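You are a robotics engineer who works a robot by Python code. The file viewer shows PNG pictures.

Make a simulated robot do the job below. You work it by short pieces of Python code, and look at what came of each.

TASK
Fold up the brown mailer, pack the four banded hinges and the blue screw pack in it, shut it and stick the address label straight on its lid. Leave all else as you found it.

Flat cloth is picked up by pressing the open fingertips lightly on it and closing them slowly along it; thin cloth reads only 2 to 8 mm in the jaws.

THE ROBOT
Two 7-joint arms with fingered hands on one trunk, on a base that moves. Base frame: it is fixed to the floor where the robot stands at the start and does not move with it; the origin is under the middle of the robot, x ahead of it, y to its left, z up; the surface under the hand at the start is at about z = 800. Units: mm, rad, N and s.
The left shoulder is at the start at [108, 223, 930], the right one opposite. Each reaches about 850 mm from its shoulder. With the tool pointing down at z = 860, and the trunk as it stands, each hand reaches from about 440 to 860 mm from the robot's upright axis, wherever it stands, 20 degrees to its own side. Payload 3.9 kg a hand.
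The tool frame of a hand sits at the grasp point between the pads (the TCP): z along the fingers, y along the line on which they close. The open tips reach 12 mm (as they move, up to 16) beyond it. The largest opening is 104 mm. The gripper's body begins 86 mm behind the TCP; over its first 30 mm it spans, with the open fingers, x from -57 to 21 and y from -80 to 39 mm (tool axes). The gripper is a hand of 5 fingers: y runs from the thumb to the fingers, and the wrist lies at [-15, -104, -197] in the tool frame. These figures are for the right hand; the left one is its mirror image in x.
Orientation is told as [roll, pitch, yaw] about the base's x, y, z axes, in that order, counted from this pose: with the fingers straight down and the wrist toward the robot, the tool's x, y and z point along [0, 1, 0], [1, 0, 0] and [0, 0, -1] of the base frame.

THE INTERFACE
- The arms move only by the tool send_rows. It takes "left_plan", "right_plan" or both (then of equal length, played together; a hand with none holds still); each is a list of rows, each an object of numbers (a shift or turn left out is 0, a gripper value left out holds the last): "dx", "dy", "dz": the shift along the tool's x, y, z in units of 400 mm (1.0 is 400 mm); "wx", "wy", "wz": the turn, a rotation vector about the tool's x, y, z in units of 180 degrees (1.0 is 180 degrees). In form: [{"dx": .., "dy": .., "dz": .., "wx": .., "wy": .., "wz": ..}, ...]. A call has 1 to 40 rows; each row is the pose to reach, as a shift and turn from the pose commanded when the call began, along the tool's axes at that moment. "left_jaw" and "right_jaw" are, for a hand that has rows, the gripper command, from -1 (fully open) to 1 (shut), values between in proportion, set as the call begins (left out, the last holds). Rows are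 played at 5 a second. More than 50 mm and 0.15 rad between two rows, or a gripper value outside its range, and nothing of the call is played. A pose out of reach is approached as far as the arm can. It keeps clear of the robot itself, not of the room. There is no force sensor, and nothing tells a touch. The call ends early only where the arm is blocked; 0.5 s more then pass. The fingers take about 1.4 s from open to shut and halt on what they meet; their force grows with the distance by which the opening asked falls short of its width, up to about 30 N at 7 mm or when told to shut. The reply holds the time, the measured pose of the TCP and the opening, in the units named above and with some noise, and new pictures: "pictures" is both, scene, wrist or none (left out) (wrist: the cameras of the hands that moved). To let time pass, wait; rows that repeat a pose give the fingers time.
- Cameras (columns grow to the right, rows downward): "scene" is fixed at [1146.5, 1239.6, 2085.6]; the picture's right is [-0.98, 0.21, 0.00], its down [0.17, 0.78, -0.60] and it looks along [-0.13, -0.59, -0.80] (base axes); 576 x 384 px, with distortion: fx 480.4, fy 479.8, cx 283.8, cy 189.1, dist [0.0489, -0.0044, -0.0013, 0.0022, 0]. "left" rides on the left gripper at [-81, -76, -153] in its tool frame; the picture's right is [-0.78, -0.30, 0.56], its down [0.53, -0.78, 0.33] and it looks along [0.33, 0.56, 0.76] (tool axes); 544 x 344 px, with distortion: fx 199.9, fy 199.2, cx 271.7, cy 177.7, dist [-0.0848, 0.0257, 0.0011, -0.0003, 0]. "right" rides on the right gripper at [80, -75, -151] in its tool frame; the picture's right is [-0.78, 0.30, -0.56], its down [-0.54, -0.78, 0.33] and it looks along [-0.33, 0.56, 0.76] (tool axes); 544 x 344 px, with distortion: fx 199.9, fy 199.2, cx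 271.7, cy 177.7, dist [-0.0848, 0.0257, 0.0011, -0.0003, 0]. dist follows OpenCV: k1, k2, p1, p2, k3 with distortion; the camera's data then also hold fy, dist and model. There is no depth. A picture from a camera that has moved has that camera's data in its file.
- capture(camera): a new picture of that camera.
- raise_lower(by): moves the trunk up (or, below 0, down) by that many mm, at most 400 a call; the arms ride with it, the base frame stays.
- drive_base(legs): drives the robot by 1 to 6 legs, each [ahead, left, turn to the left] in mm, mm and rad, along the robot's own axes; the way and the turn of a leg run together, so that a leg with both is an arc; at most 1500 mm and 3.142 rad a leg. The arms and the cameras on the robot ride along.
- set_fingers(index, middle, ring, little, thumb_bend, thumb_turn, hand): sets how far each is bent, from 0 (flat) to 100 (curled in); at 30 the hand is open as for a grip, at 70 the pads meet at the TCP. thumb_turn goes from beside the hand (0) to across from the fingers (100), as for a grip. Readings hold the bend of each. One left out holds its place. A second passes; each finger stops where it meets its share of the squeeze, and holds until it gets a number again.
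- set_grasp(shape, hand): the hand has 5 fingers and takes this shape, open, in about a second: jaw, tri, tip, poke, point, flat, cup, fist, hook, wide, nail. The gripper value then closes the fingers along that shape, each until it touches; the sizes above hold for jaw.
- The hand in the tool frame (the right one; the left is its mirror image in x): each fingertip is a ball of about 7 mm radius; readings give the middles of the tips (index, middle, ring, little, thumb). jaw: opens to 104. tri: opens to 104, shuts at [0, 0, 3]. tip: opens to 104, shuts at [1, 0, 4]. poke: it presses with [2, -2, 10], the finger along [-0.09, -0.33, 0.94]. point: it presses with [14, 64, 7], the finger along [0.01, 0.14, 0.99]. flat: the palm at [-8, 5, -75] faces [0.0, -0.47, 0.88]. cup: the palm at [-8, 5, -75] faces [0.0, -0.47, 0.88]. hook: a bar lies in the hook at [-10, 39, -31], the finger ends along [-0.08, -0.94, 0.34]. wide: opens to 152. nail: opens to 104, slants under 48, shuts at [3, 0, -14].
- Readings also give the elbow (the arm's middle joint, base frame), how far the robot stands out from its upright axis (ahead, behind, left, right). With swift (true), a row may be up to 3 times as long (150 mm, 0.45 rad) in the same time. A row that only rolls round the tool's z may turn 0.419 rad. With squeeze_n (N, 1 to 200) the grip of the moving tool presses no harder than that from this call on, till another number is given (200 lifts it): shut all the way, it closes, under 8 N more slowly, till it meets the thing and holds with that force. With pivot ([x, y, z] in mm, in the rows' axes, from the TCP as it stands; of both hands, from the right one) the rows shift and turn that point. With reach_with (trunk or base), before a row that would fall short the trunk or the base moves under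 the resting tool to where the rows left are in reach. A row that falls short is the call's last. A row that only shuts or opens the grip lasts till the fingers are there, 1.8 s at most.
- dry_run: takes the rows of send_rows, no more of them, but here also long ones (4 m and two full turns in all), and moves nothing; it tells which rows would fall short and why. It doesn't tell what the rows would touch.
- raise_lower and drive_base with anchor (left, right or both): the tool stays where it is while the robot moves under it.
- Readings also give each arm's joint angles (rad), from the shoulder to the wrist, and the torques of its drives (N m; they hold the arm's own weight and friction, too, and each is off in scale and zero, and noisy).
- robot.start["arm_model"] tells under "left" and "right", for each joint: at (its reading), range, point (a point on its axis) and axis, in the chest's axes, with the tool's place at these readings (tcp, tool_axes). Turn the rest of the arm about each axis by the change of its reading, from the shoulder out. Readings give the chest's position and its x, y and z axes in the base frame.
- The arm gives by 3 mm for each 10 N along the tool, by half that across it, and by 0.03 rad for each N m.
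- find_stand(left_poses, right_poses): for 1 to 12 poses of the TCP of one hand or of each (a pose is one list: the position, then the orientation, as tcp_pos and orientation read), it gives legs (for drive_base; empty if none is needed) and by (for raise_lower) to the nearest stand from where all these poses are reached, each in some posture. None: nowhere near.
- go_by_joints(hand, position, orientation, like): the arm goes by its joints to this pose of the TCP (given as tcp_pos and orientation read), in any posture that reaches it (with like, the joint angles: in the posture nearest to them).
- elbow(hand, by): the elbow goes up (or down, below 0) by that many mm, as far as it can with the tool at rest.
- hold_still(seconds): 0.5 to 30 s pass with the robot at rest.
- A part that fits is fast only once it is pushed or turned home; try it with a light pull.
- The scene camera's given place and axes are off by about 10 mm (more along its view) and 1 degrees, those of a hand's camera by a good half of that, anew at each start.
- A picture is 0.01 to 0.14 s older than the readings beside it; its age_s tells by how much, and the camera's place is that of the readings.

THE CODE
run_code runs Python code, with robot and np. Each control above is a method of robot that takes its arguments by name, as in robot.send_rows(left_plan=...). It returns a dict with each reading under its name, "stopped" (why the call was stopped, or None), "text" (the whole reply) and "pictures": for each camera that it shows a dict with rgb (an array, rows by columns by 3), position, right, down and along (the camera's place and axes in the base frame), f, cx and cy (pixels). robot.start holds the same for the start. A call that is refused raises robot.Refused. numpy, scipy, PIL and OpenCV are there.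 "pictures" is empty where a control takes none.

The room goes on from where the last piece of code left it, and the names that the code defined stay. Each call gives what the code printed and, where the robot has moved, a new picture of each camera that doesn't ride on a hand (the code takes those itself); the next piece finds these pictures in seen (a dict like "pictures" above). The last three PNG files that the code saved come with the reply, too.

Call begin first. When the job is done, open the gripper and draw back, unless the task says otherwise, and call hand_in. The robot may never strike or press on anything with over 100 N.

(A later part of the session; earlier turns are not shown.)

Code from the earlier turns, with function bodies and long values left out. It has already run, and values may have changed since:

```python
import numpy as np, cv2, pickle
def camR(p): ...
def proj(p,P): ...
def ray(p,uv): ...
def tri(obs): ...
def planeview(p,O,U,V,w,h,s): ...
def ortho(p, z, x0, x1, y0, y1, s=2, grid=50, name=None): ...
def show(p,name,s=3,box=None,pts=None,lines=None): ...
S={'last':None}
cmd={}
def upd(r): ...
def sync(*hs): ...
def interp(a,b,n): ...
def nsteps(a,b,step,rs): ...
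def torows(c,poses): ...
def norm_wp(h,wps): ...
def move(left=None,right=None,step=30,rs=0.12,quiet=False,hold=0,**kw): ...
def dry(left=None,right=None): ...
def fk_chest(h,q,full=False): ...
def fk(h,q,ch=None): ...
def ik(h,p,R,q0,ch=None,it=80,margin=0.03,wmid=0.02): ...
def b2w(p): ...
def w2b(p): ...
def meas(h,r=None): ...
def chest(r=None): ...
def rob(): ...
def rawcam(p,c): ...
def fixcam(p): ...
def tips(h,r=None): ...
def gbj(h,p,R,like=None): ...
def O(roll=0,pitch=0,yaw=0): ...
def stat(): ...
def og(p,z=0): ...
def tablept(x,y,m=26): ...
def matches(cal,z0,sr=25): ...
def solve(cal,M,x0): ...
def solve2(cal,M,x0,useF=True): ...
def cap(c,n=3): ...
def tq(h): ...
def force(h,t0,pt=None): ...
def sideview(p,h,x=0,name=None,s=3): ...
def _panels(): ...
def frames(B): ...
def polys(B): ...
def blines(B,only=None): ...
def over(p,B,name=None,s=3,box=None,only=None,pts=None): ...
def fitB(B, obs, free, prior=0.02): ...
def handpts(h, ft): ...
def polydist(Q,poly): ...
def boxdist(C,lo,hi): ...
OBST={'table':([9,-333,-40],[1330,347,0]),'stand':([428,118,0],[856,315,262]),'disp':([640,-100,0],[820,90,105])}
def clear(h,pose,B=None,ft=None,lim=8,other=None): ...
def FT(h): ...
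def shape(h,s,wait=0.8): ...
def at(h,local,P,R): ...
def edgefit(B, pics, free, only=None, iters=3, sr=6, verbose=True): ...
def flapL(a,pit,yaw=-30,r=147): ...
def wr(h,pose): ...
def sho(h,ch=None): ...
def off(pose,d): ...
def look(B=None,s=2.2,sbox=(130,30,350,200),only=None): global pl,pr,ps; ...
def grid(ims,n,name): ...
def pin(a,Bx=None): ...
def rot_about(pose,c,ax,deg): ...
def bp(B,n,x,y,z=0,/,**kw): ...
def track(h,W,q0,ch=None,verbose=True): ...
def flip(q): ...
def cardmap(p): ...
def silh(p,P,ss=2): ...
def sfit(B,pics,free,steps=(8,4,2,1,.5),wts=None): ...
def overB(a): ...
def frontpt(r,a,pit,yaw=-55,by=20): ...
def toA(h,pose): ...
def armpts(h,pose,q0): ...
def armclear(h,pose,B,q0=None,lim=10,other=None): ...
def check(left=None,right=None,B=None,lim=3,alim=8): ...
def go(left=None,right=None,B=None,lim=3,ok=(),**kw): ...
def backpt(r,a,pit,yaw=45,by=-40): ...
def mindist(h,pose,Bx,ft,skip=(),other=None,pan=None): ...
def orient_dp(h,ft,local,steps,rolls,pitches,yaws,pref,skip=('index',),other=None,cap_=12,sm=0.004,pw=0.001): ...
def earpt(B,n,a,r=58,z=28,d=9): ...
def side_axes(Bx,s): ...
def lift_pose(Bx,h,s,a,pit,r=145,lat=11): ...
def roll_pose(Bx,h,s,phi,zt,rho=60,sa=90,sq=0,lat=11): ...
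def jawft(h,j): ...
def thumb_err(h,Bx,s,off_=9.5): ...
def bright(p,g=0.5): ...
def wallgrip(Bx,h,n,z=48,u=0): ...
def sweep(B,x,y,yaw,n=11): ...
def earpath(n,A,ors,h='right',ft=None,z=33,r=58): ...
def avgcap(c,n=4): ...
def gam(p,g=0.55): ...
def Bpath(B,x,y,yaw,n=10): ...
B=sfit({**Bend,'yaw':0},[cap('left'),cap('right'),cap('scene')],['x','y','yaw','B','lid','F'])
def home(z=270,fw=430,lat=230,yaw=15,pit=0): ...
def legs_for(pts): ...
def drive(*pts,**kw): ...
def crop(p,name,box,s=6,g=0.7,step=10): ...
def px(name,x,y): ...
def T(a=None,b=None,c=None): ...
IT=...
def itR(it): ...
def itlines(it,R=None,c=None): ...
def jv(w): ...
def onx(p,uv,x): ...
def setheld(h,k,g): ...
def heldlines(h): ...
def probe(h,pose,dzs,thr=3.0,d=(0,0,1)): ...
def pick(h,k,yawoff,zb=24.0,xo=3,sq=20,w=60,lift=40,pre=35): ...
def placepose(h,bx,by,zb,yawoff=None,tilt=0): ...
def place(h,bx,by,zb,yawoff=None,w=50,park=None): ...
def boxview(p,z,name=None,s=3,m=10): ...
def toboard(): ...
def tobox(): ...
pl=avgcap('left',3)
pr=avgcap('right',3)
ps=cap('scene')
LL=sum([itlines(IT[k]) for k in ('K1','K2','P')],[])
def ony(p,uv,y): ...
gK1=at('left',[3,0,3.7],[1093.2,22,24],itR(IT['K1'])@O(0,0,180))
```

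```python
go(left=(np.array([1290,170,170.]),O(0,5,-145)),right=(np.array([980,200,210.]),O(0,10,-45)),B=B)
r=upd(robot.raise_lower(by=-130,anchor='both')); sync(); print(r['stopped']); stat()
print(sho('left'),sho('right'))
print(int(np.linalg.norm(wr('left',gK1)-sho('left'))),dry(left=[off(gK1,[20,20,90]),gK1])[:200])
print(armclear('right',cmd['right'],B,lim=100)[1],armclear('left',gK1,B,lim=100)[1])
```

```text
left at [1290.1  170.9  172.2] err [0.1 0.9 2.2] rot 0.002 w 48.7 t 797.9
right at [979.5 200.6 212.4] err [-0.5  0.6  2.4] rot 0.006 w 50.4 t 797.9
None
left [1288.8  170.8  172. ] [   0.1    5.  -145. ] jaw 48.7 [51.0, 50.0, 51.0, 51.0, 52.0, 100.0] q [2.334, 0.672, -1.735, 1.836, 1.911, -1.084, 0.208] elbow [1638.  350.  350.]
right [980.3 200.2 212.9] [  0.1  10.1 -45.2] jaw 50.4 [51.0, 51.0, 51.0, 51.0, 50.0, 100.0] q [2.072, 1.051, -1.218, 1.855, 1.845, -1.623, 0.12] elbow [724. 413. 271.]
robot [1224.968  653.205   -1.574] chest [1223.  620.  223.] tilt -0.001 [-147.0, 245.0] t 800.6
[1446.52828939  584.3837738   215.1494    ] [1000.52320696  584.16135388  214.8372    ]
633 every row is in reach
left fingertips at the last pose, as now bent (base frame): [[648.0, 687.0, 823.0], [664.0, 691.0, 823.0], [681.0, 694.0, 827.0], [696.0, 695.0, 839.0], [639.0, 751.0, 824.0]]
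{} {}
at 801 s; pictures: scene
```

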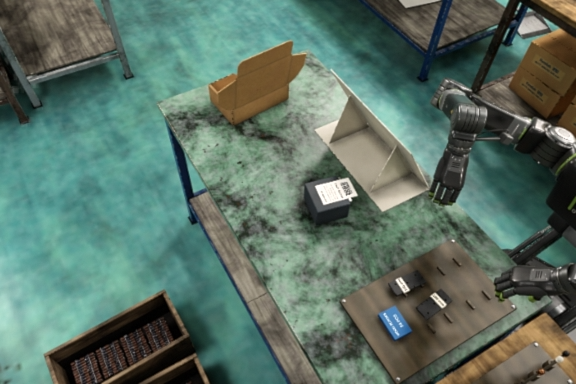

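```python
drive((1175,625),anchor='both'); stat()
print(int(np.linalg.norm(wr('left',gK1)-sho('left'))),armclear('right',cmd['right'],B,lim=100)[1])
go(right=(np.array([950,290,260.]),O(0,10,-55)),B=B)
go(left=[off(gK1,[60,50,110]),off(gK1,[0,0,35])],B=B,left_jaw=jv(60))
pl=avgcap('left',2)
show(gam(pl,.7),'a.png',4,(130,100,400,300),lines=itlines(IT['K1'])+itlines(IT['K2']),pts=tips('left'))
```

```text
drive None [1171.764  621.303   -1.566] t 802.5 []
left [1292.1  169.8  169.3] [  -0.    5. -145.] jaw 48.7 [51.0, 50.0, 51.0, 51.0, 52.0, 100.0] q [2.34, 0.848, -1.731, 1.97, 1.916, -1.119, 0.171] elbow [1631.  356.  336.]
right [982.2 201.5 212.7] [ -0.1  10.3 -45.2] jaw 50.4 [51.0, 51.0, 51.0, 51.0, 50.0, 100.0] q [2.075, 0.986, -1.21, 1.984, 1.843, -1.593, 0.312] elbow [691. 370. 282.]
robot [1171.764  621.303   -1.566] chest [1176.  594.  227.] tilt 0.0 [-147.0, 244.0] t 802.5
591 {'stand:arm': 98}
right at [948.7 289.6 258.5] err [-1.3 -0.4 -1.5] rot 0.011 w 50.4 t 803.8
Traceback (most recent call last):
  File "code128", line 4, in <module>
    go(left=[off(gK1,[60,50,110]),off(gK1,[0,0,35])],B=B,left_jaw=jv(60))
    ~~^^^^^^^^^^^^^^^^^^^^^^^^^^^^^^^^^^^^^^^^^^^^^^^^^^^^^^^^^^^^^^^^^^^
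RuntimeError: clearance {('l', 0, 'rack:arm'): -17, ('l', 1, 'rack:arm'): -8}
at 804 s; pictures: scene
```

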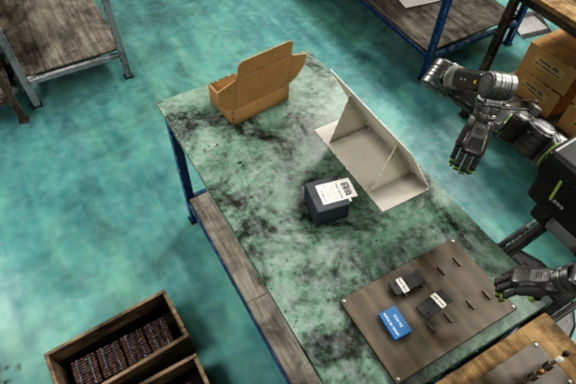

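```python
print(ony(ps,(440+607/6,270+608/6),50).round())
del OBST['rack']
for i,(y,z) in enumerate(((153,180),(103,220),(50,200),(0,160),(-50,186))): OBST['pin%d'%i]=([1442,y-14,0],[1468,y+14,z])
q=S['last']['left_joint angles']
for ps_ in interp(cmd['left'],off(gK1,[40,40,100]),4)+[off(gK1,[0,0,35]),gK1]:
    q,C,Rr=armpts('left',ps_,q); print(C[[0,4,7]].round().tolist(),armclear('left',ps_,B,q,lim=70)[1])
```

```text
[1453.   50.  206.]
[[1342.0, 168.0, 363.0], [1490.0, 256.0, 339.0], [1600.0, 322.0, 322.0]] {}
[[1309.0, 127.0, 350.0], [1455.0, 219.0, 323.0], [1562.0, 287.0, 302.0]] {}
[[1274.0, 85.0, 337.0], [1413.0, 185.0, 305.0], [1516.0, 259.0, 281.0]] {'pin1:arm': 68}
[[1237.0, 43.0, 325.0], [1364.0, 156.0, 289.0], [1459.0, 239.0, 262.0]] {'pin0:arm': 53, 'pin1:arm': 57}
[[1197.0, 3.0, 260.0], [1310.0, 134.0, 240.0], [1394.0, 231.0, 226.0]] {'pin0:arm': 39}
[[1197.0, 3.0, 225.0], [1311.0, 134.0, 213.0], [1395.0, 231.0, 204.0]] {'pin0:arm': 30, 'pin1:arm': 69}
at 804 s; pictures: none, as the robot has not moved
```

```python
OBST['pin2']=([1442,36,0],[1468,64,217])
def realarm(h):
    q=S['last'][h+'_joint angles']; _,_,pts,_=fk(h,q); C=np.array([pts[5]+(pts[3]-pts[5])*t for t in np.linspace(0,1,8)]+[pts[3]+(pts[1]-pts[3])*t for t in (.25,.5,.75)])
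    d={n:round(float((boxdist(C,lo,hi)-50).min())) for n,(lo,hi) in OBST.items()}; n=min(d,key=d.get); print(h,'elbow',pts[3].round(),'nearest',n,d[n])
go(left=[off(gK1,[40,40,100])],B=B,left_jaw=jv(60)); realarm('left')
go(left=[off(gK1,[0,0,35])],B=B,step=15); realarm('left')
pl=avgcap('left',2)
show(gam(pl,.7),'a.png',4,(130,100,400,300),lines=itlines(IT['K1'])+itlines(IT['K2']),pts=tips('left'))
```

```text
left at [1131.4   65.3  128.9] err [-2.1  0.3  1.2] rot 0.002 w 58.3 t 805.6
left elbow [1462.  241.  282.] nearest pin1 61
left at [1091.9   24.4   64.4] err [-1.5 -0.5  1.7] rot 0.004 w 58.3 t 807.4
left elbow [1397.  230.  243.] nearest pin0 50
at 807 s; pictures: scene, a.png
```

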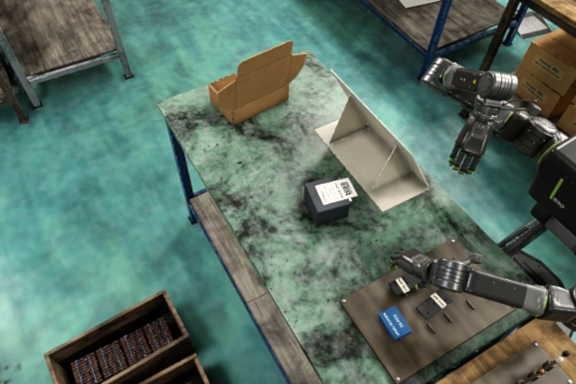

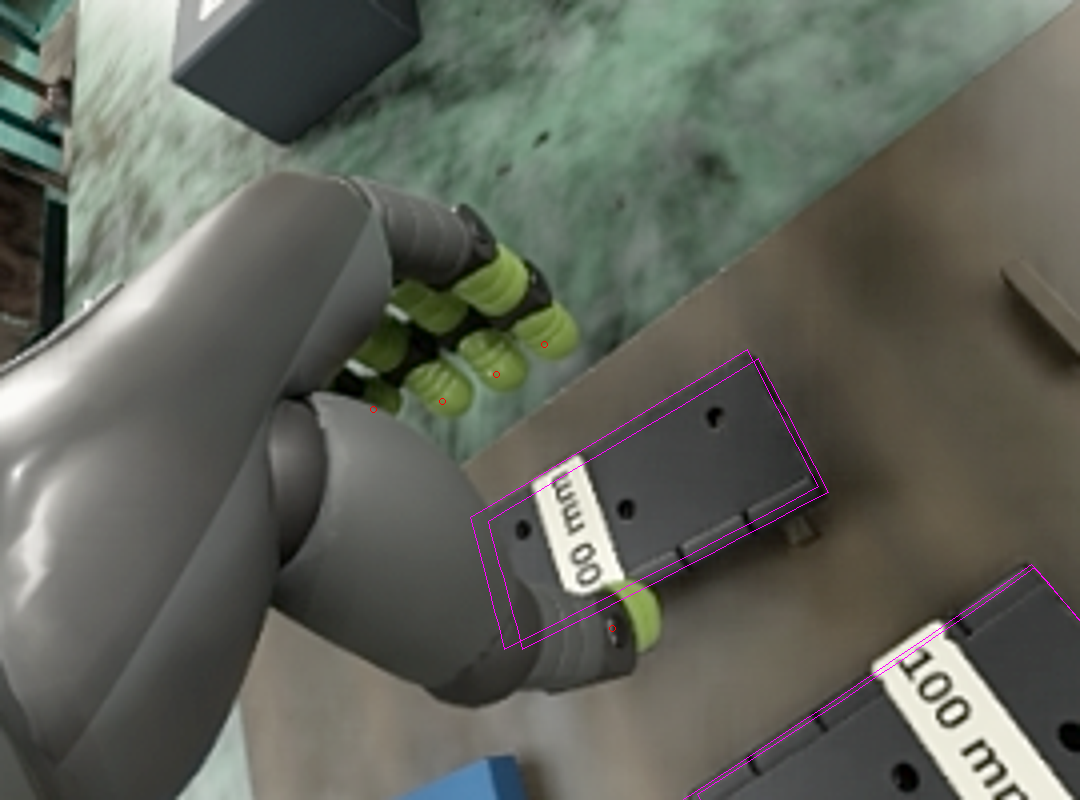

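```python
pick('left','K1',180,zb=23.3); realarm('left')
pl=avgcap('left',2); show(gam(pl,.7),'a.png',4,(130,100,400,300),lines=heldlines('left'))
go(left=[off(gK1,[30,40,110]),(np.array([1300,170,200.]),O(0,5,-150)),(np.array([1350,230,210.]),O(0,5,-150))],B=B,step=25); realarm('left')
shape('right','nail'); move(right=(None,None),right_jaw=jv(49),hold=4,quiet=True)
m=FT('right')[[0,4]].mean(0); print(FT('right')[[0,4]])
Rk=itR(IT['K2'])@O(0,0,0)
gA=at('right',m,np.array([1178.6,52,19])+itR(IT['K2'])@[0,-15,0],Rk)
print(int(np.linalg.norm(wr('right',gA)-sho('right'))),armclear('right',gA,B,lim=100)[1])
go(right=[off(gA,[-60,80,150]),off(gA,[0,0,30])],B=B); realarm('right')
pr=avgcap('right',2); pl=avgcap('left',2)
show(gam(pr,.7),'b.png',5,(170,110,370,280),lines=itlines(IT['K2']),pts=tips('right')); show(gam(pl,.7),'c.png',6,(180,40,340,190),lines=itlines(IT['K2']),pts=tips('right'))
```

```text
left at [1090.7   24.4   29.3] err [-2.7 -0.6  2.3] rot 0.004 w 58.3 t 809.9
left at [1090.9   25.9   29.3] err [-2.5  0.9  2.3] rot 0.004 w 11.4 t 812.6
left at [1092.    26.6   69.1] err [-1.4  1.6  2.1] rot 0.004 w 8.1 t 814.0
[[1082.0, 31.7, 26.3], [1080.3, 16.8, 26.3], [1075.1, 0.0, 31.1], [1075.4, -15.5, 41.6], [1099.2, 26.8, 30.0]]
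[[1084.1, 32.3, 64.8], [1082.0, 15.8, 65.1], [1077.4, 0.5, 70.0], [1076.4, -14.8, 81.2], [1101.6, 27.2, 68.1]]
left elbow [1396.  233.  246.] nearest pin0 54
left at [1348.6  231.3  211.4] err [-1.4  1.3  1.4] rot 0.003 w 7.5 t 818.0
left elbow [1676.  416.  323.] nearest pin1 198
[[  1.5  32.1 -12.8]
 [  0.9 -32.3 -12.9]]
562 {'stand:arm': -3, 'stand2:arm': -26, 'stand3:arm': -7, 'stand4:arm': 60}
Traceback (most recent call last):
  File "code131", line 9, in <module>
    go(right=[off(gA,[-60,80,150]),off(gA,[0,0,30])],B=B); realarm('right')
    ~~^^^^^^^^^^^^^^^^^^^^^^^^^^^^^^^^^^^^^^^^^^^^^^^^^^^
RuntimeError: clearance {('r', 0, 'stand:arm'): -22, ('r', 0, 'stand2:arm'): -9, ('r', 1, 'stand:arm'): -24, ('r', 1, 'stand2:arm'): -46, ('r', 1, 'stand3:arm'): 3}
at 822 s; pictures: scene, a.png
```

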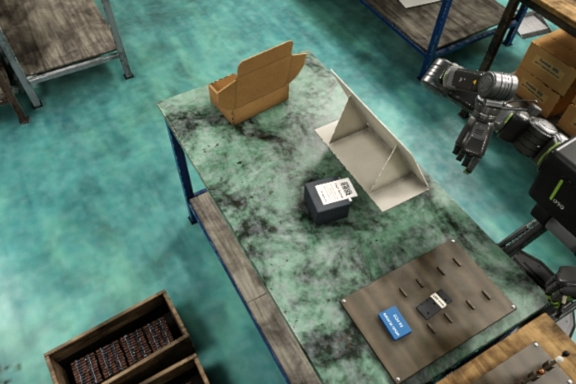

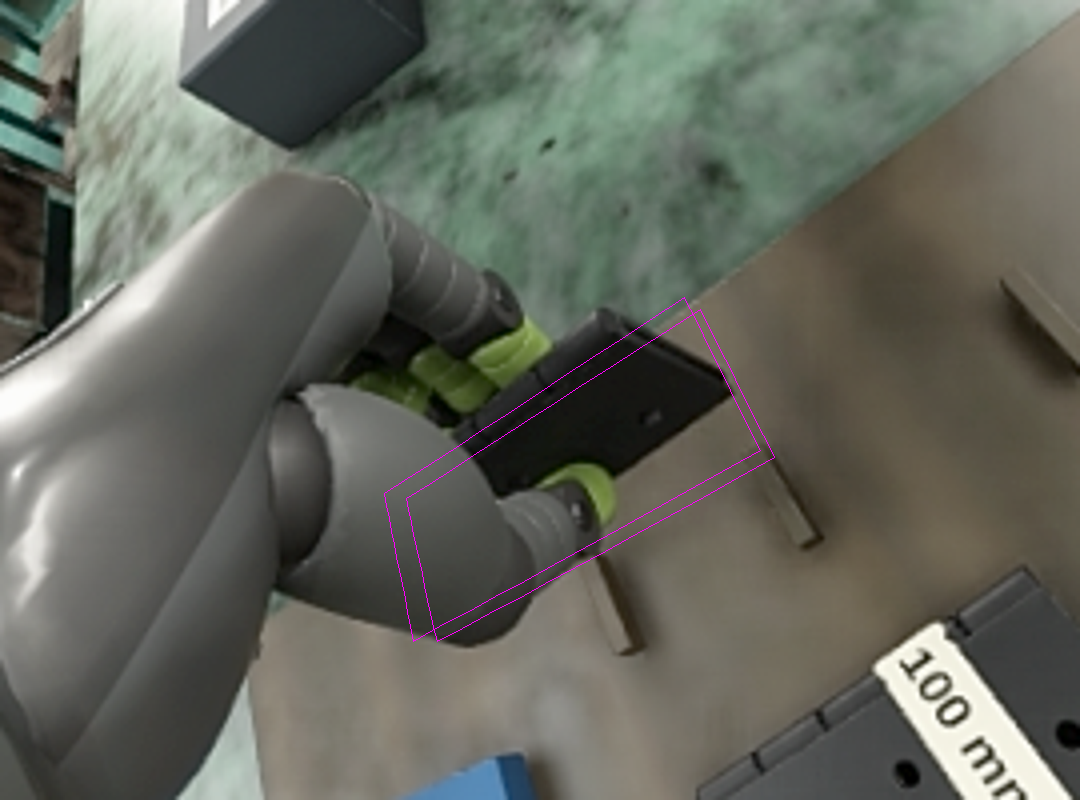

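```python
go(left=[(np.array([1230,210,150.]),O(0,0,-150))],right=[(np.array([990,260,200.]),O(0,-10,-45))],B=B,step=20); realarm('left'); realarm('right')
pl=avgcap('left',2);pr=avgcap('right',2)
crop(pl,'a.png',(190,140,340,280),7); 
u,v=proj(pr,meas('left')[0]); print(u,v); crop(pr,'b.png',(int(u)-60,max(0,int(v)-60),int(u)+60,max(0,int(v)-60)+120),8)
print(FT('left'))
```

```text
left at [1229.2  212.1  151. ] err [-0.8  2.1  1. ] rot 0.001 w 6.9 t 824.1
right at [988.4 261.4 199.7] err [-1.6  1.4 -0.3] rot 0.003 w 49.8 t 824.1
left elbow [1616.  342.  339.] nearest pin0 154
right elbow [636. 477. 250.] nearest stand 141
218.53851139062002 80.29262990194901
[[ -7.    6.8   3.9]
 [ 11.4   6.6   2.5]
 [ 27.5   9.   -1.2]
 [ 43.    8.3 -12.3]
 [ -2.   -9.4   1.8]]
at 824 s; pictures: scene, a.png, b.png
```

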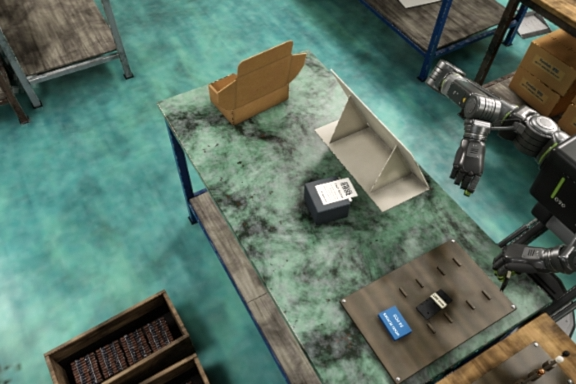

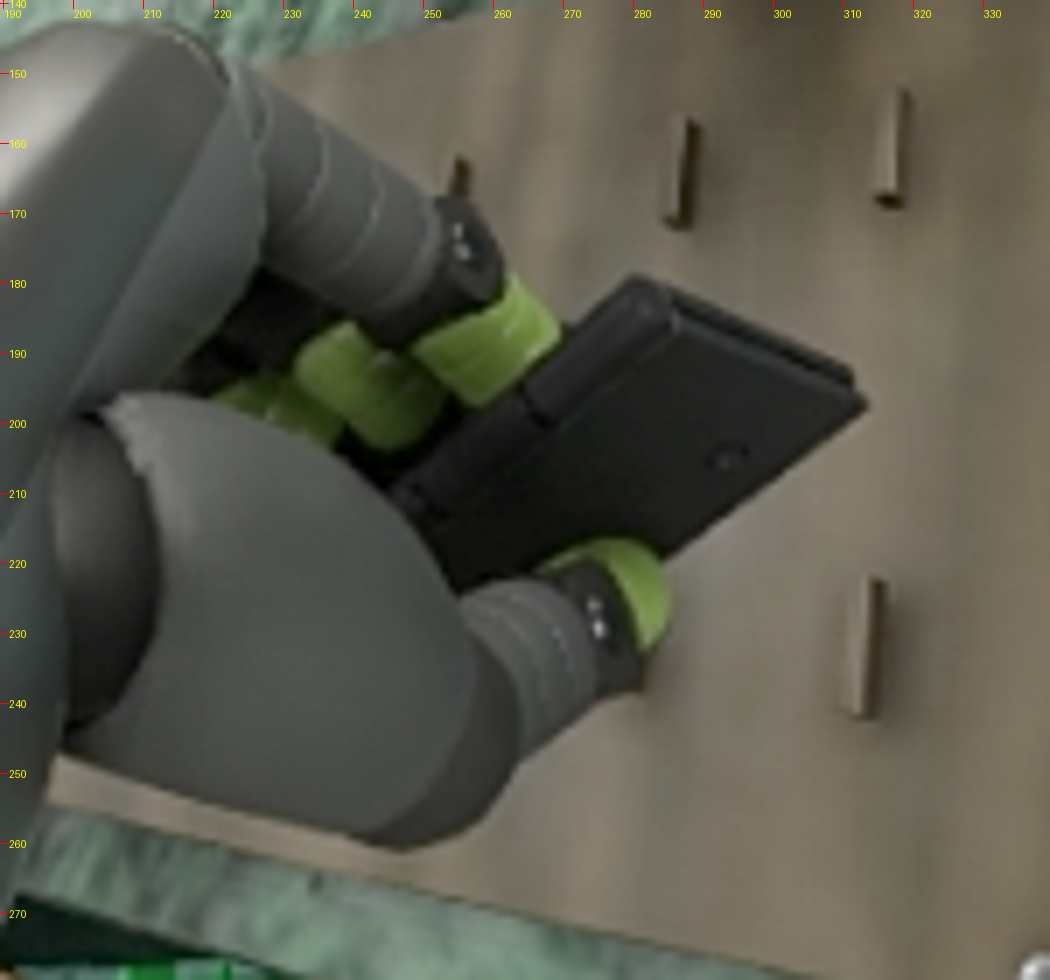

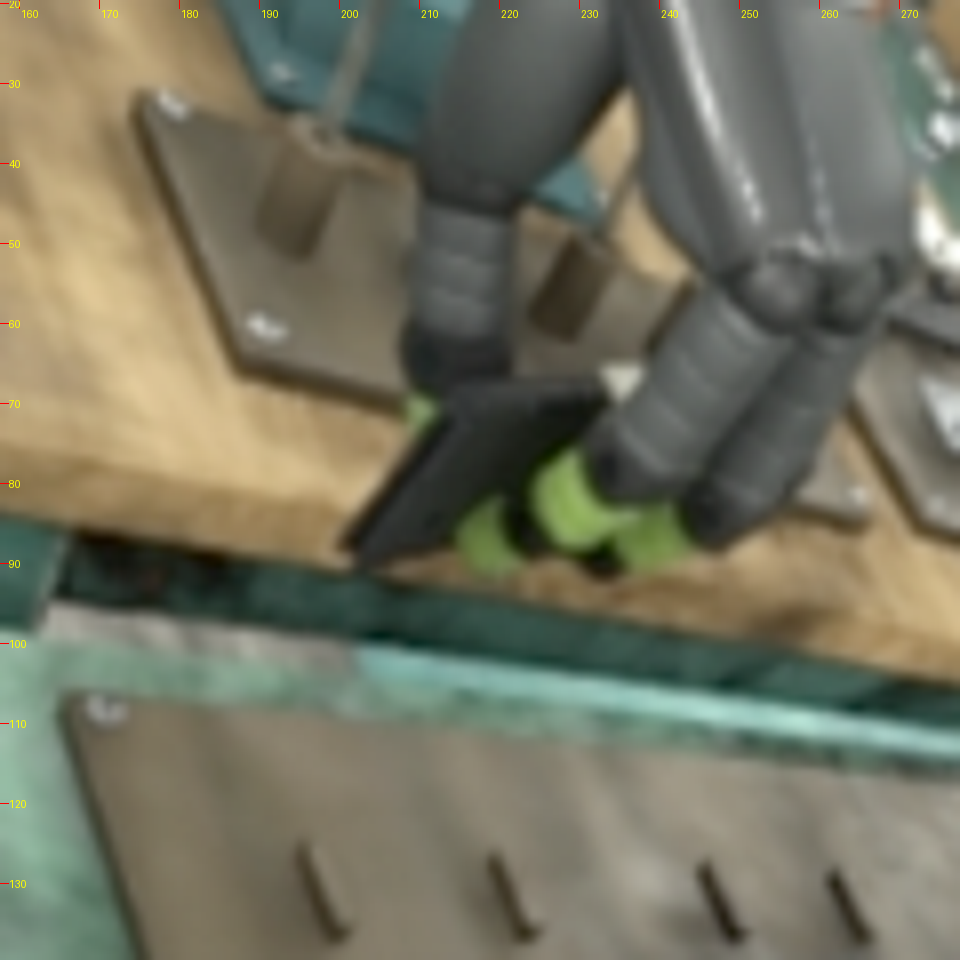

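```python
p,R=meas('left')
for k,v in {'top':((650,290),(462,392)),'lowThumbSide':((868,403),(341,545)),'lowFingerSide':((850,376),(360,567))}.items():
    X,s=T(*v); print(k,s,(R.T@(X-p)).round(1))
for uv in ((665,560),(530,405),(400,490)):
    v=R.T@ray(pl,px('a.png',*uv))[0]; c=R.T@(pl['position']-p); print([(c+v*(y-c[1])/v[1]).round(1) for y in (-4,0,4)])
```

```text
top [1205.4  243.7  186.5] [0. 0.] [-39.3   4.8 -35.5]
lowThumbSide [1207.5  251.5  146.3] [1.1 1.1] [-45.   -0.9   4.7]
lowFingerSide [1203.5  248.3  145.3] [1. 1.] [-44.3   4.1   5.7]
[array([-8.9, -4. , 10.1]), array([-4.6,  0. , 19.5]), array([-0.4,  4. , 28.9])]
[array([-24.7,  -4. , -43.2]), array([-21.4,   0. , -36.8]), array([-18. ,   4. , -30.4])]
[array([ -6. ,  -4. , -43.2]), array([ -1.6,   0. , -36.8]), array([  2.8,   4. , -30.4])]
at 824 s; pictures: none, as the robot has not moved
```

```python
go(left=[(np.array([1330,300,250.]),O(0,0,-125))],right=[(np.array([1000,230,200.]),O(0,5,-40))],B=B,step=20)
r=upd(robot.raise_lower(by=60)); sync(); print(r['stopped'])
drive((1285,620)); stat(); realarm('left')
print(int(np.linalg.norm(wr('right',gA)-sho('right'))),armclear('right',gA,B,lim=100)[1])
print(check(right=[off(gA,[-30,50,130]),off(gA,[0,0,30]),gA],B=B))
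gP=at('right',[-7,0,3.7],[1171,-83,19.5],itR(IT['P'])@O(0,0,0)); print(int(np.linalg.norm(wr('right',gP)-sho('right'))))
```

```text
left at [1330.   302.6  250.8] err [-0.   2.6  0.8] rot 0.004 w 6.3 t 826.4
right at [999.8 228.8 199.1] err [-0.2 -1.2 -0.9] rot 0.001 w 49.8 t 826.4
None
drive None [1288.561  626.311   -1.572] t 829.5 []
left [1443.4  299.6  310.6] [  -0.    -0.1 -125. ] jaw 2.0 [70.0, 71.0, 71.0, 71.0, 66.0, 100.0] q [1.934, 0.97, -0.906, 2.288, 1.806, -1.649, 0.805] elbow [1773.  394.  351.]
right [1112.   228.9  259. ] [  0.2   4.9 -39.9] nail 49.8 [59.0, 93.0, 95.0, 96.0, 38.0, 100.0] q [1.566, 0.909, -0.775, 2.077, 1.691, -1.679, 0.293] elbow [815. 369. 281.]
robot [1288.561  626.311   -1.572] chest [1290.  620.  296.] tilt -0.0 [-212.0, 179.0] t 829.5
left elbow [1774.  395.  353.] nearest bench 252
579 {'stand:arm': 88, 'stand2:arm': 66, 'stand3:arm': 65}
{}
670
at 830 s; pictures: scene
```

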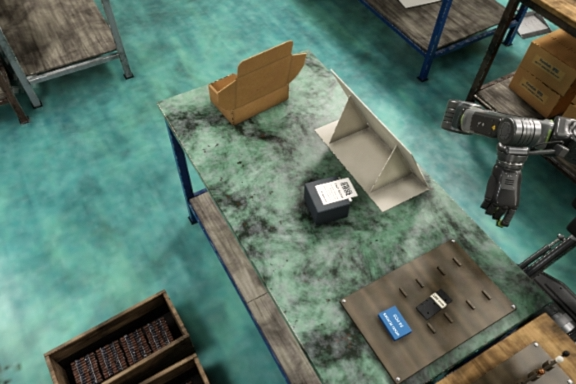

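```python
print(FT('left')); look(None,sbox=(330,200,576,384))
```

```text
[[ -6.7   5.2   3.7]
 [  9.2   5.2   3.9]
 [ 27.5   4.7  -0.1]
 [ 41.9   7.6 -13.1]
 [ -1.1 -12.1   2.3]]
at 830 s; pictures: a.png, b.png, c.png
```

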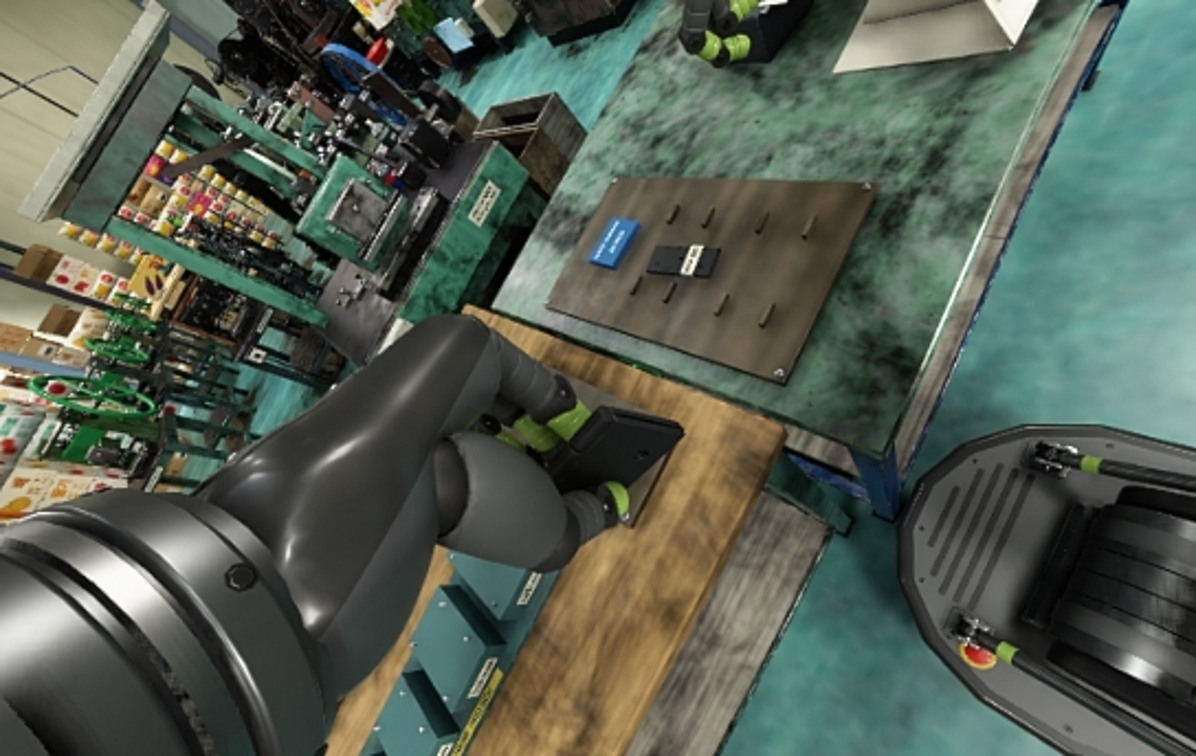

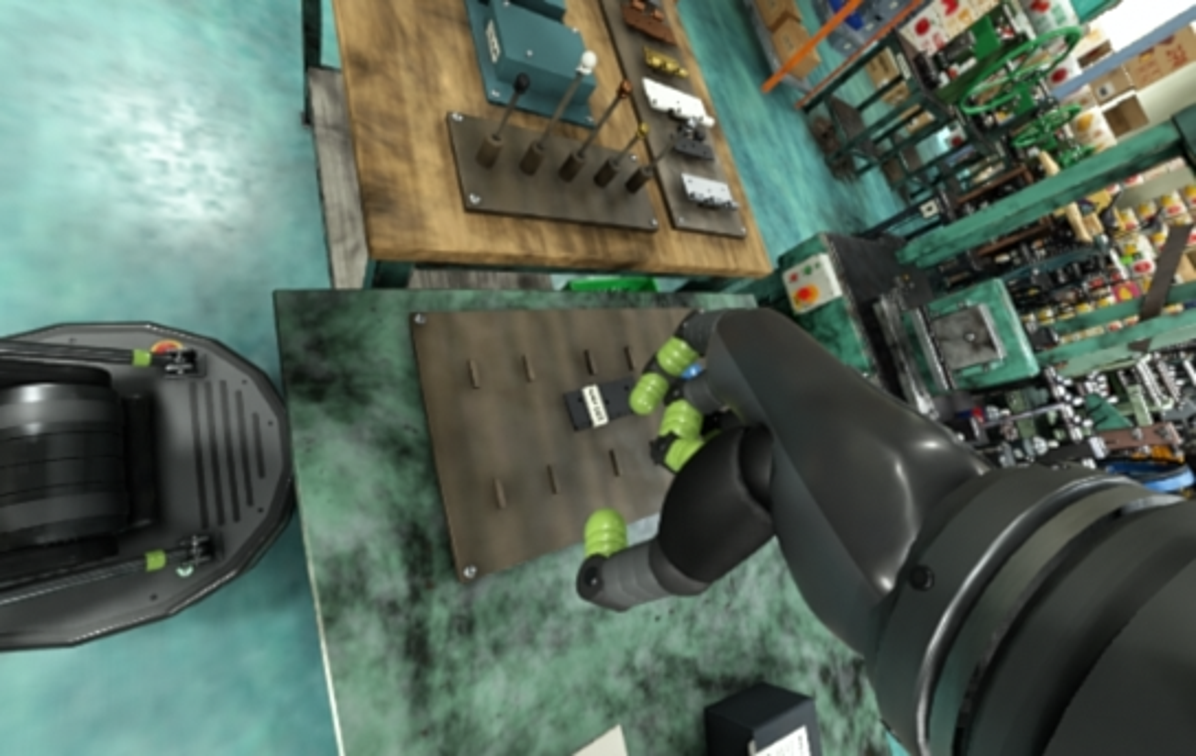

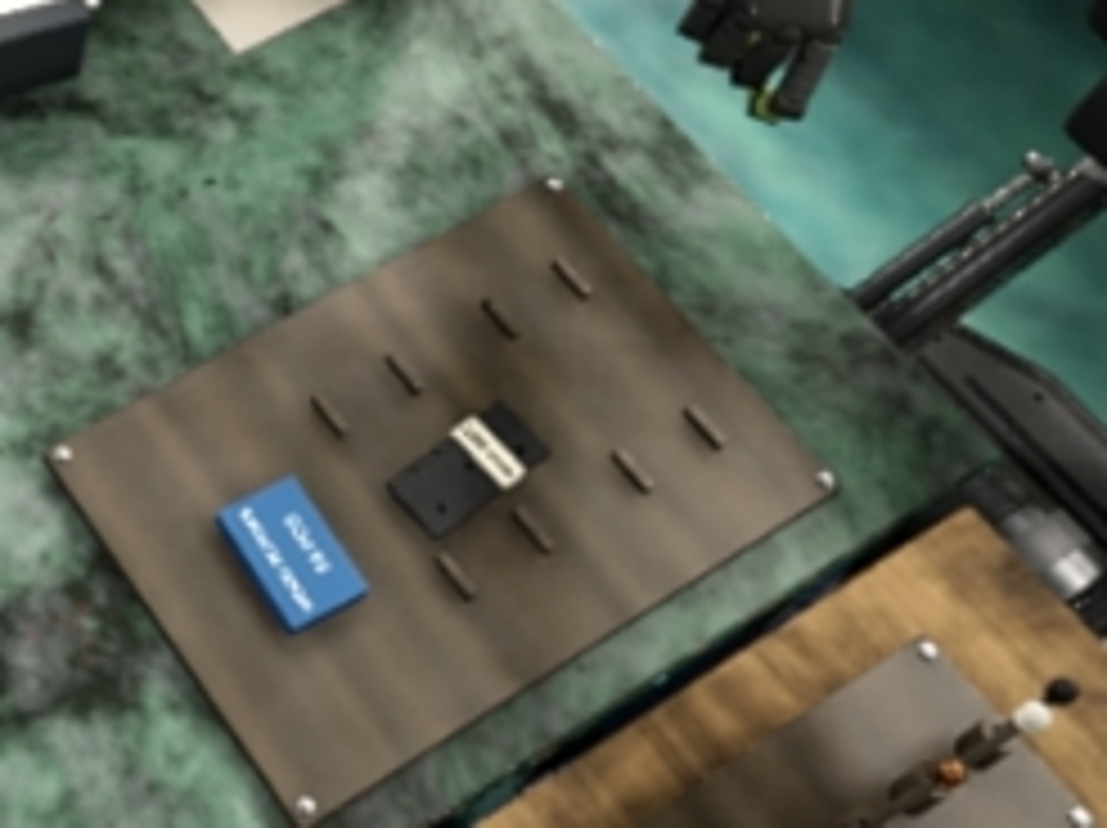

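```python
crop(pl,'a.png',(190,140,340,280),7,g=0.55)
```

```text
at 830 s; pictures: a.png
```

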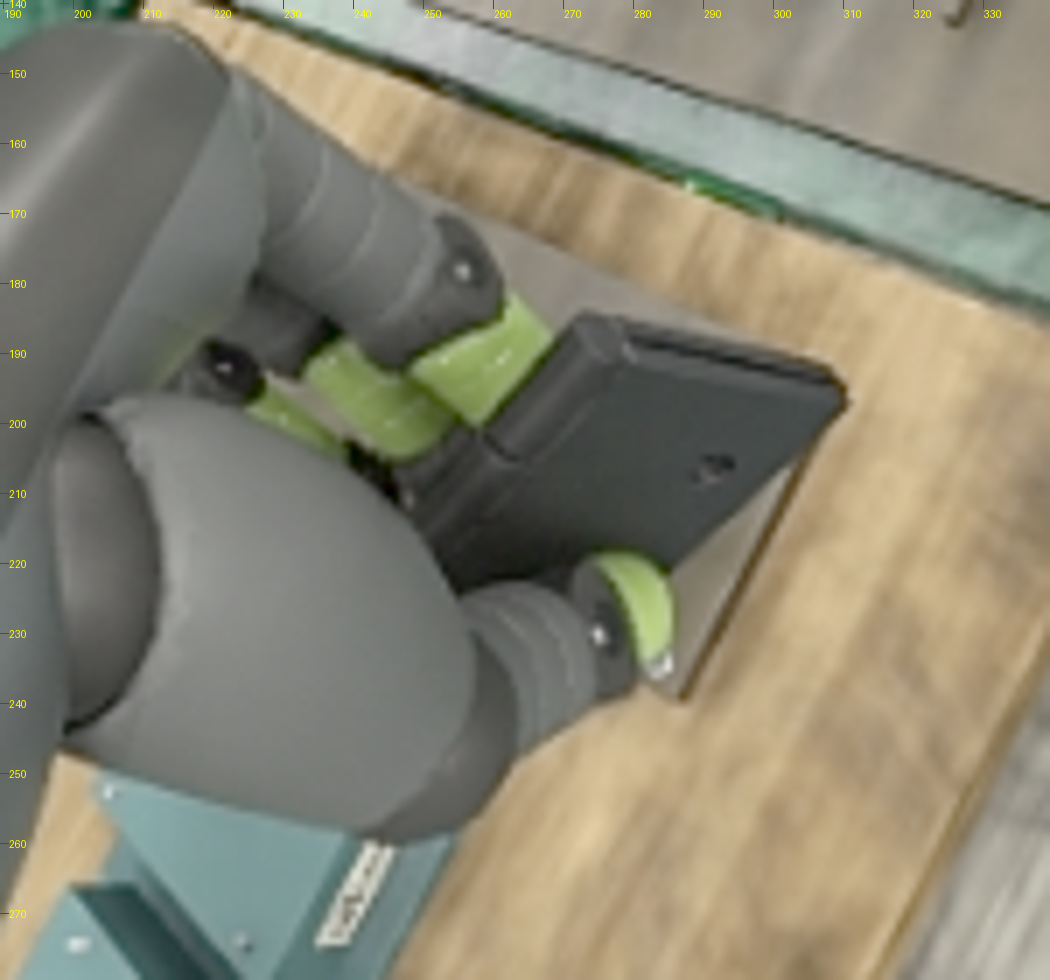

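```python
def laypose(w,tilt,xf=1140,y=177,z=19.8):
    ft=jawft('left',jv(w)); R=O(0,-tilt,180)
    d=R@(ft[4]-ft[0])
    return at('left',ft[4],[xf+d[0],y,z],R)
g0=laypose(3,20)
W0=[(np.array([1300,240,230.]),O(0,-5,-150)),off(g0,[10,10,90]),off(g0,[0,0,12])]
print(check(left=W0+[g0],right=[(np.array([1000,270,250.]),O(0,5,-45))],B=B),armclear('left',g0,B,lim=100)[1])
go(left=W0,right=[(np.array([1000,270,250.]),O(0,5,-45))],B=B,step=25,rs=0.1); realarm('left')
print(S['last']['left_width'])
pl=cap('left'); crop(pl,'a.png',(190,140,340,280),7,g=0.55)
pr=cap('right'); u,v=proj(pr,meas('left')[0]); crop(pr,'b.png',(int(u)-60,max(0,int(v)-60),int(u)+60,max(0,int(v)-60)+120),8)
```

```text
{} {'bench:arm': 43, 'pin0:arm': 10, 'pin1:arm': 54}
left at [1147.9  177.5   39.7] err [-1.8  0.5  2.5] rot 0.007 w 2.5 t 834.5
right at [1000.   270.5  249.4] err [ 0.   0.5 -0.6] rot 0.003 w 49.8 t 834.5
left elbow [1582.  299.  145.] nearest pin0 8
2.5
at 835 s; pictures: scene, a.png, b.png
```

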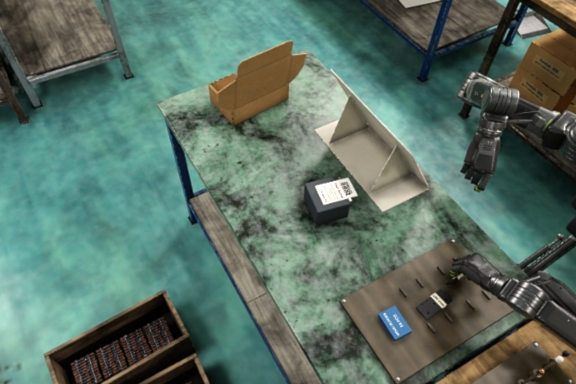

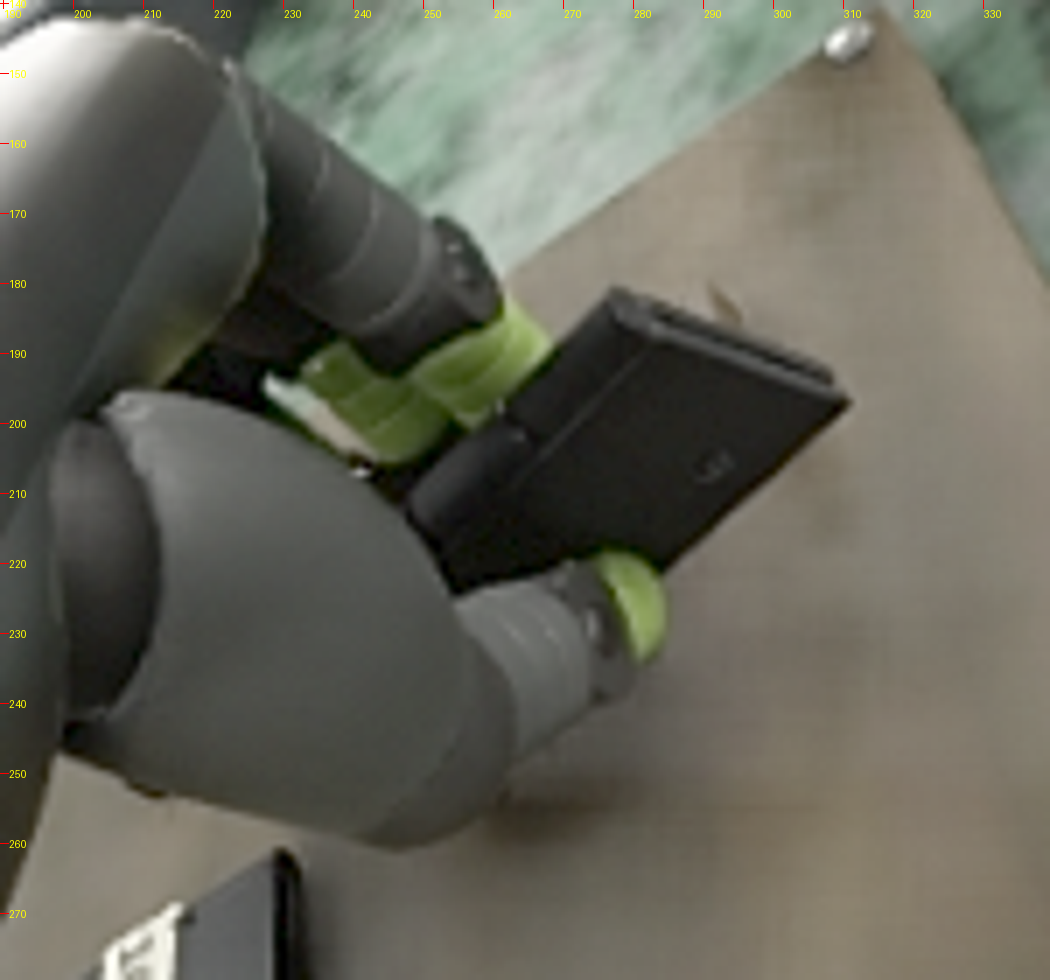

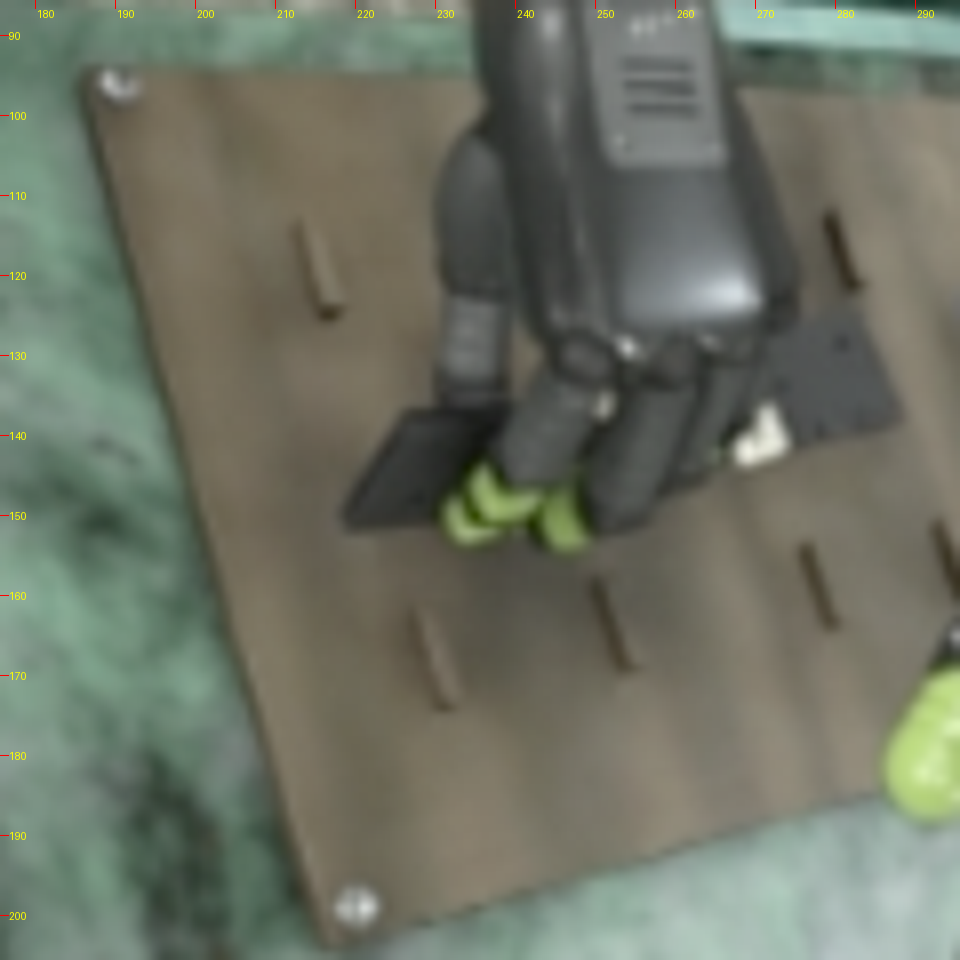

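```python
r=upd(robot.elbow(hand='left',by=90)); print(r['stopped'],meas('left')[0].round(1)); realarm('left')
go(left=off(g0,[0,0,3]),step=4,hold=1); realarm('left')
probe('left',g0,[2,0.5,-1,-2.5,-4],thr=2.5)
zt=tips('left')[4,2]; dzc=cmd['left'][0][2]-g0[0][2]+1.5; print(zt,dzc)
g1=laypose(14,20)
go(left=off(g1,[0,0,dzc]),left_jaw=jv(14),step=2,hold=3); print(tips('left').round(1).tolist())
pl=cap('left'); crop(pl,'a.png',(190,140,340,280),7,g=0.55)
pr=cap('right'); u,v=proj(pr,meas('left')[0]); crop(pr,'b.png',(int(u)-60,max(0,int(v)-60),int(u)+60,max(0,int(v)-60)+120),8)
```

```text
None [1148.   177.1   39.6]
left elbow [1594.  272.  236.] nearest pin0 5
left at [1146.9  176.5   30.4] err [-2.8 -0.5  2.2] rot 0.007 w 2.6 t 836.6
left elbow [1592.  273.  228.] nearest pin0 0
0.5 [1147.3  176.4   27.7] [0.4 0.4 0.5] [[1140.5, 182.2, 25.7], [1142.2, 165.4, 27.5], [1157.4, 176.2, 21.7]]
-1 [1147.4  176.2   27.5] [-0.4  1.1  2.1] [[1140.6, 182.0, 25.5], [1142.4, 165.2, 27.3], [1156.8, 176.6, 22.6]]
-2.5 [1147.6  176.2   27.3] [1.  2.  6.7] [[1140.8, 181.9, 25.3], [1142.5, 165.1, 27.1], [1157.0, 176.5, 22.4]]
22.390507389147665 -1.0
left at [1152.6  178.5   28.1] err [-2.3  1.5  2. ] rot 0.004 w 14.5 t 840.4
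[[1142.2, 183.9, 28.6], [1142.7, 167.8, 28.4], [1146.4, 151.4, 31.0], [1148.5, 135.1, 42.9], [1165.3, 179.3, 22.9]]
at 840 s; pictures: scene, a.png, b.png
```

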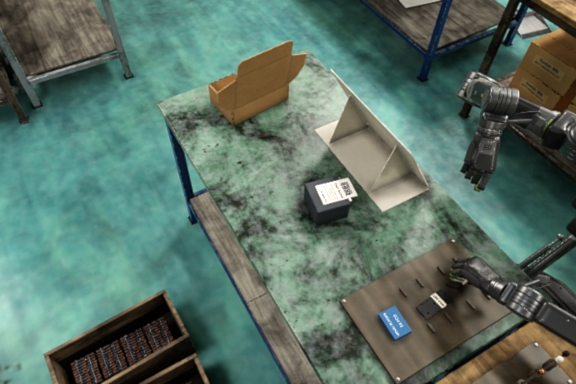

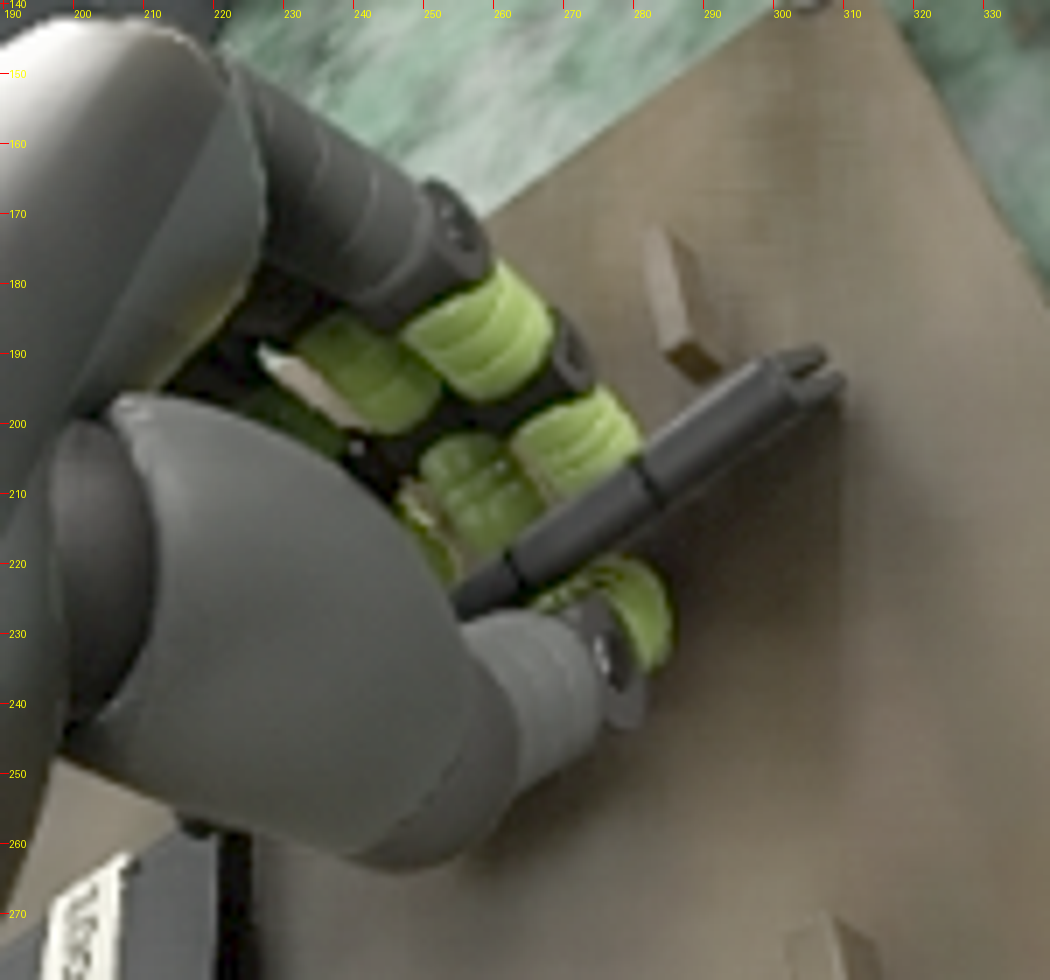

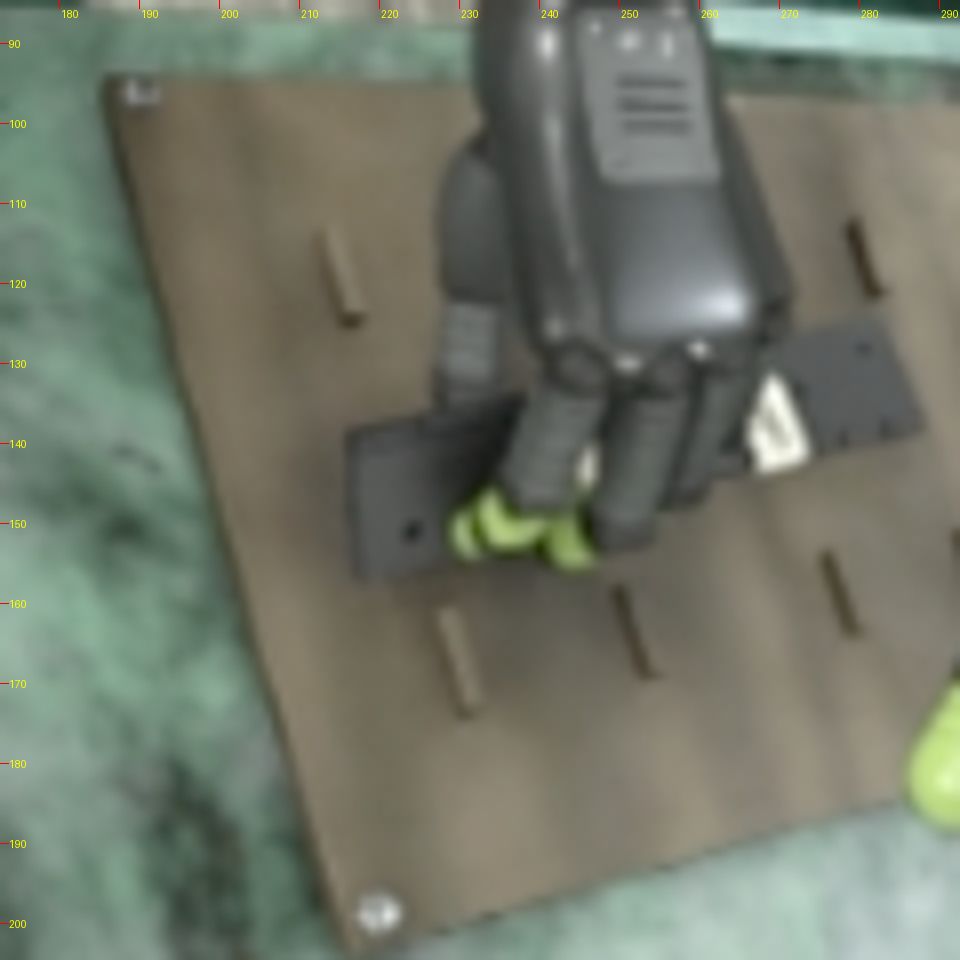

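```python
for w,tl in ((24,15),(34,10),(44,7),(54,5),(62,5)):
    move(left=off(laypose(w,tl),[0,0,-0.5]),left_jaw=jv(w),step=2,rs=0.03,hold=1,quiet=True); print(w,tips('left')[[0,4]].round(1).tolist()); realarm('left')
pl=cap('left'); crop(pl,'a.png',(190,140,360,290),6,g=0.55)
pr=cap('right'); u,v=proj(pr,meas('left')[0]); crop(pr,'b.png',(int(u)-60,max(0,int(v)-60),int(u)+60,max(0,int(v)-60)+120),8)
ps=cap('scene'); show(ps,'c.png',6,(440,270,576,384))
```

```text
24 [[1143.5, 182.3, 28.2], [1175.8, 177.0, 21.7]]
left elbow [1589.  270.  246.] nearest pin0 7
34 [[1136.8, 182.7, 30.3], [1190.3, 176.6, 21.6]]
left elbow [1579.  266.  264.] nearest pin0 20
44 [[1137.0, 180.6, 28.5], [1202.9, 174.7, 21.8]]
left elbow [1574.  262.  278.] nearest pin0 28
54 [[1135.5, 181.2, 26.1], [1210.3, 175.9, 20.3]]
left elbow [1572.  262.  282.] nearest pin0 31
62 [[1137.2, 181.7, 27.5], [1218.8, 174.8, 20.4]]
left elbow [1577.  263.  282.] nearest pin0 30
at 847 s; pictures: scene, a.png, b.png, c.png
```

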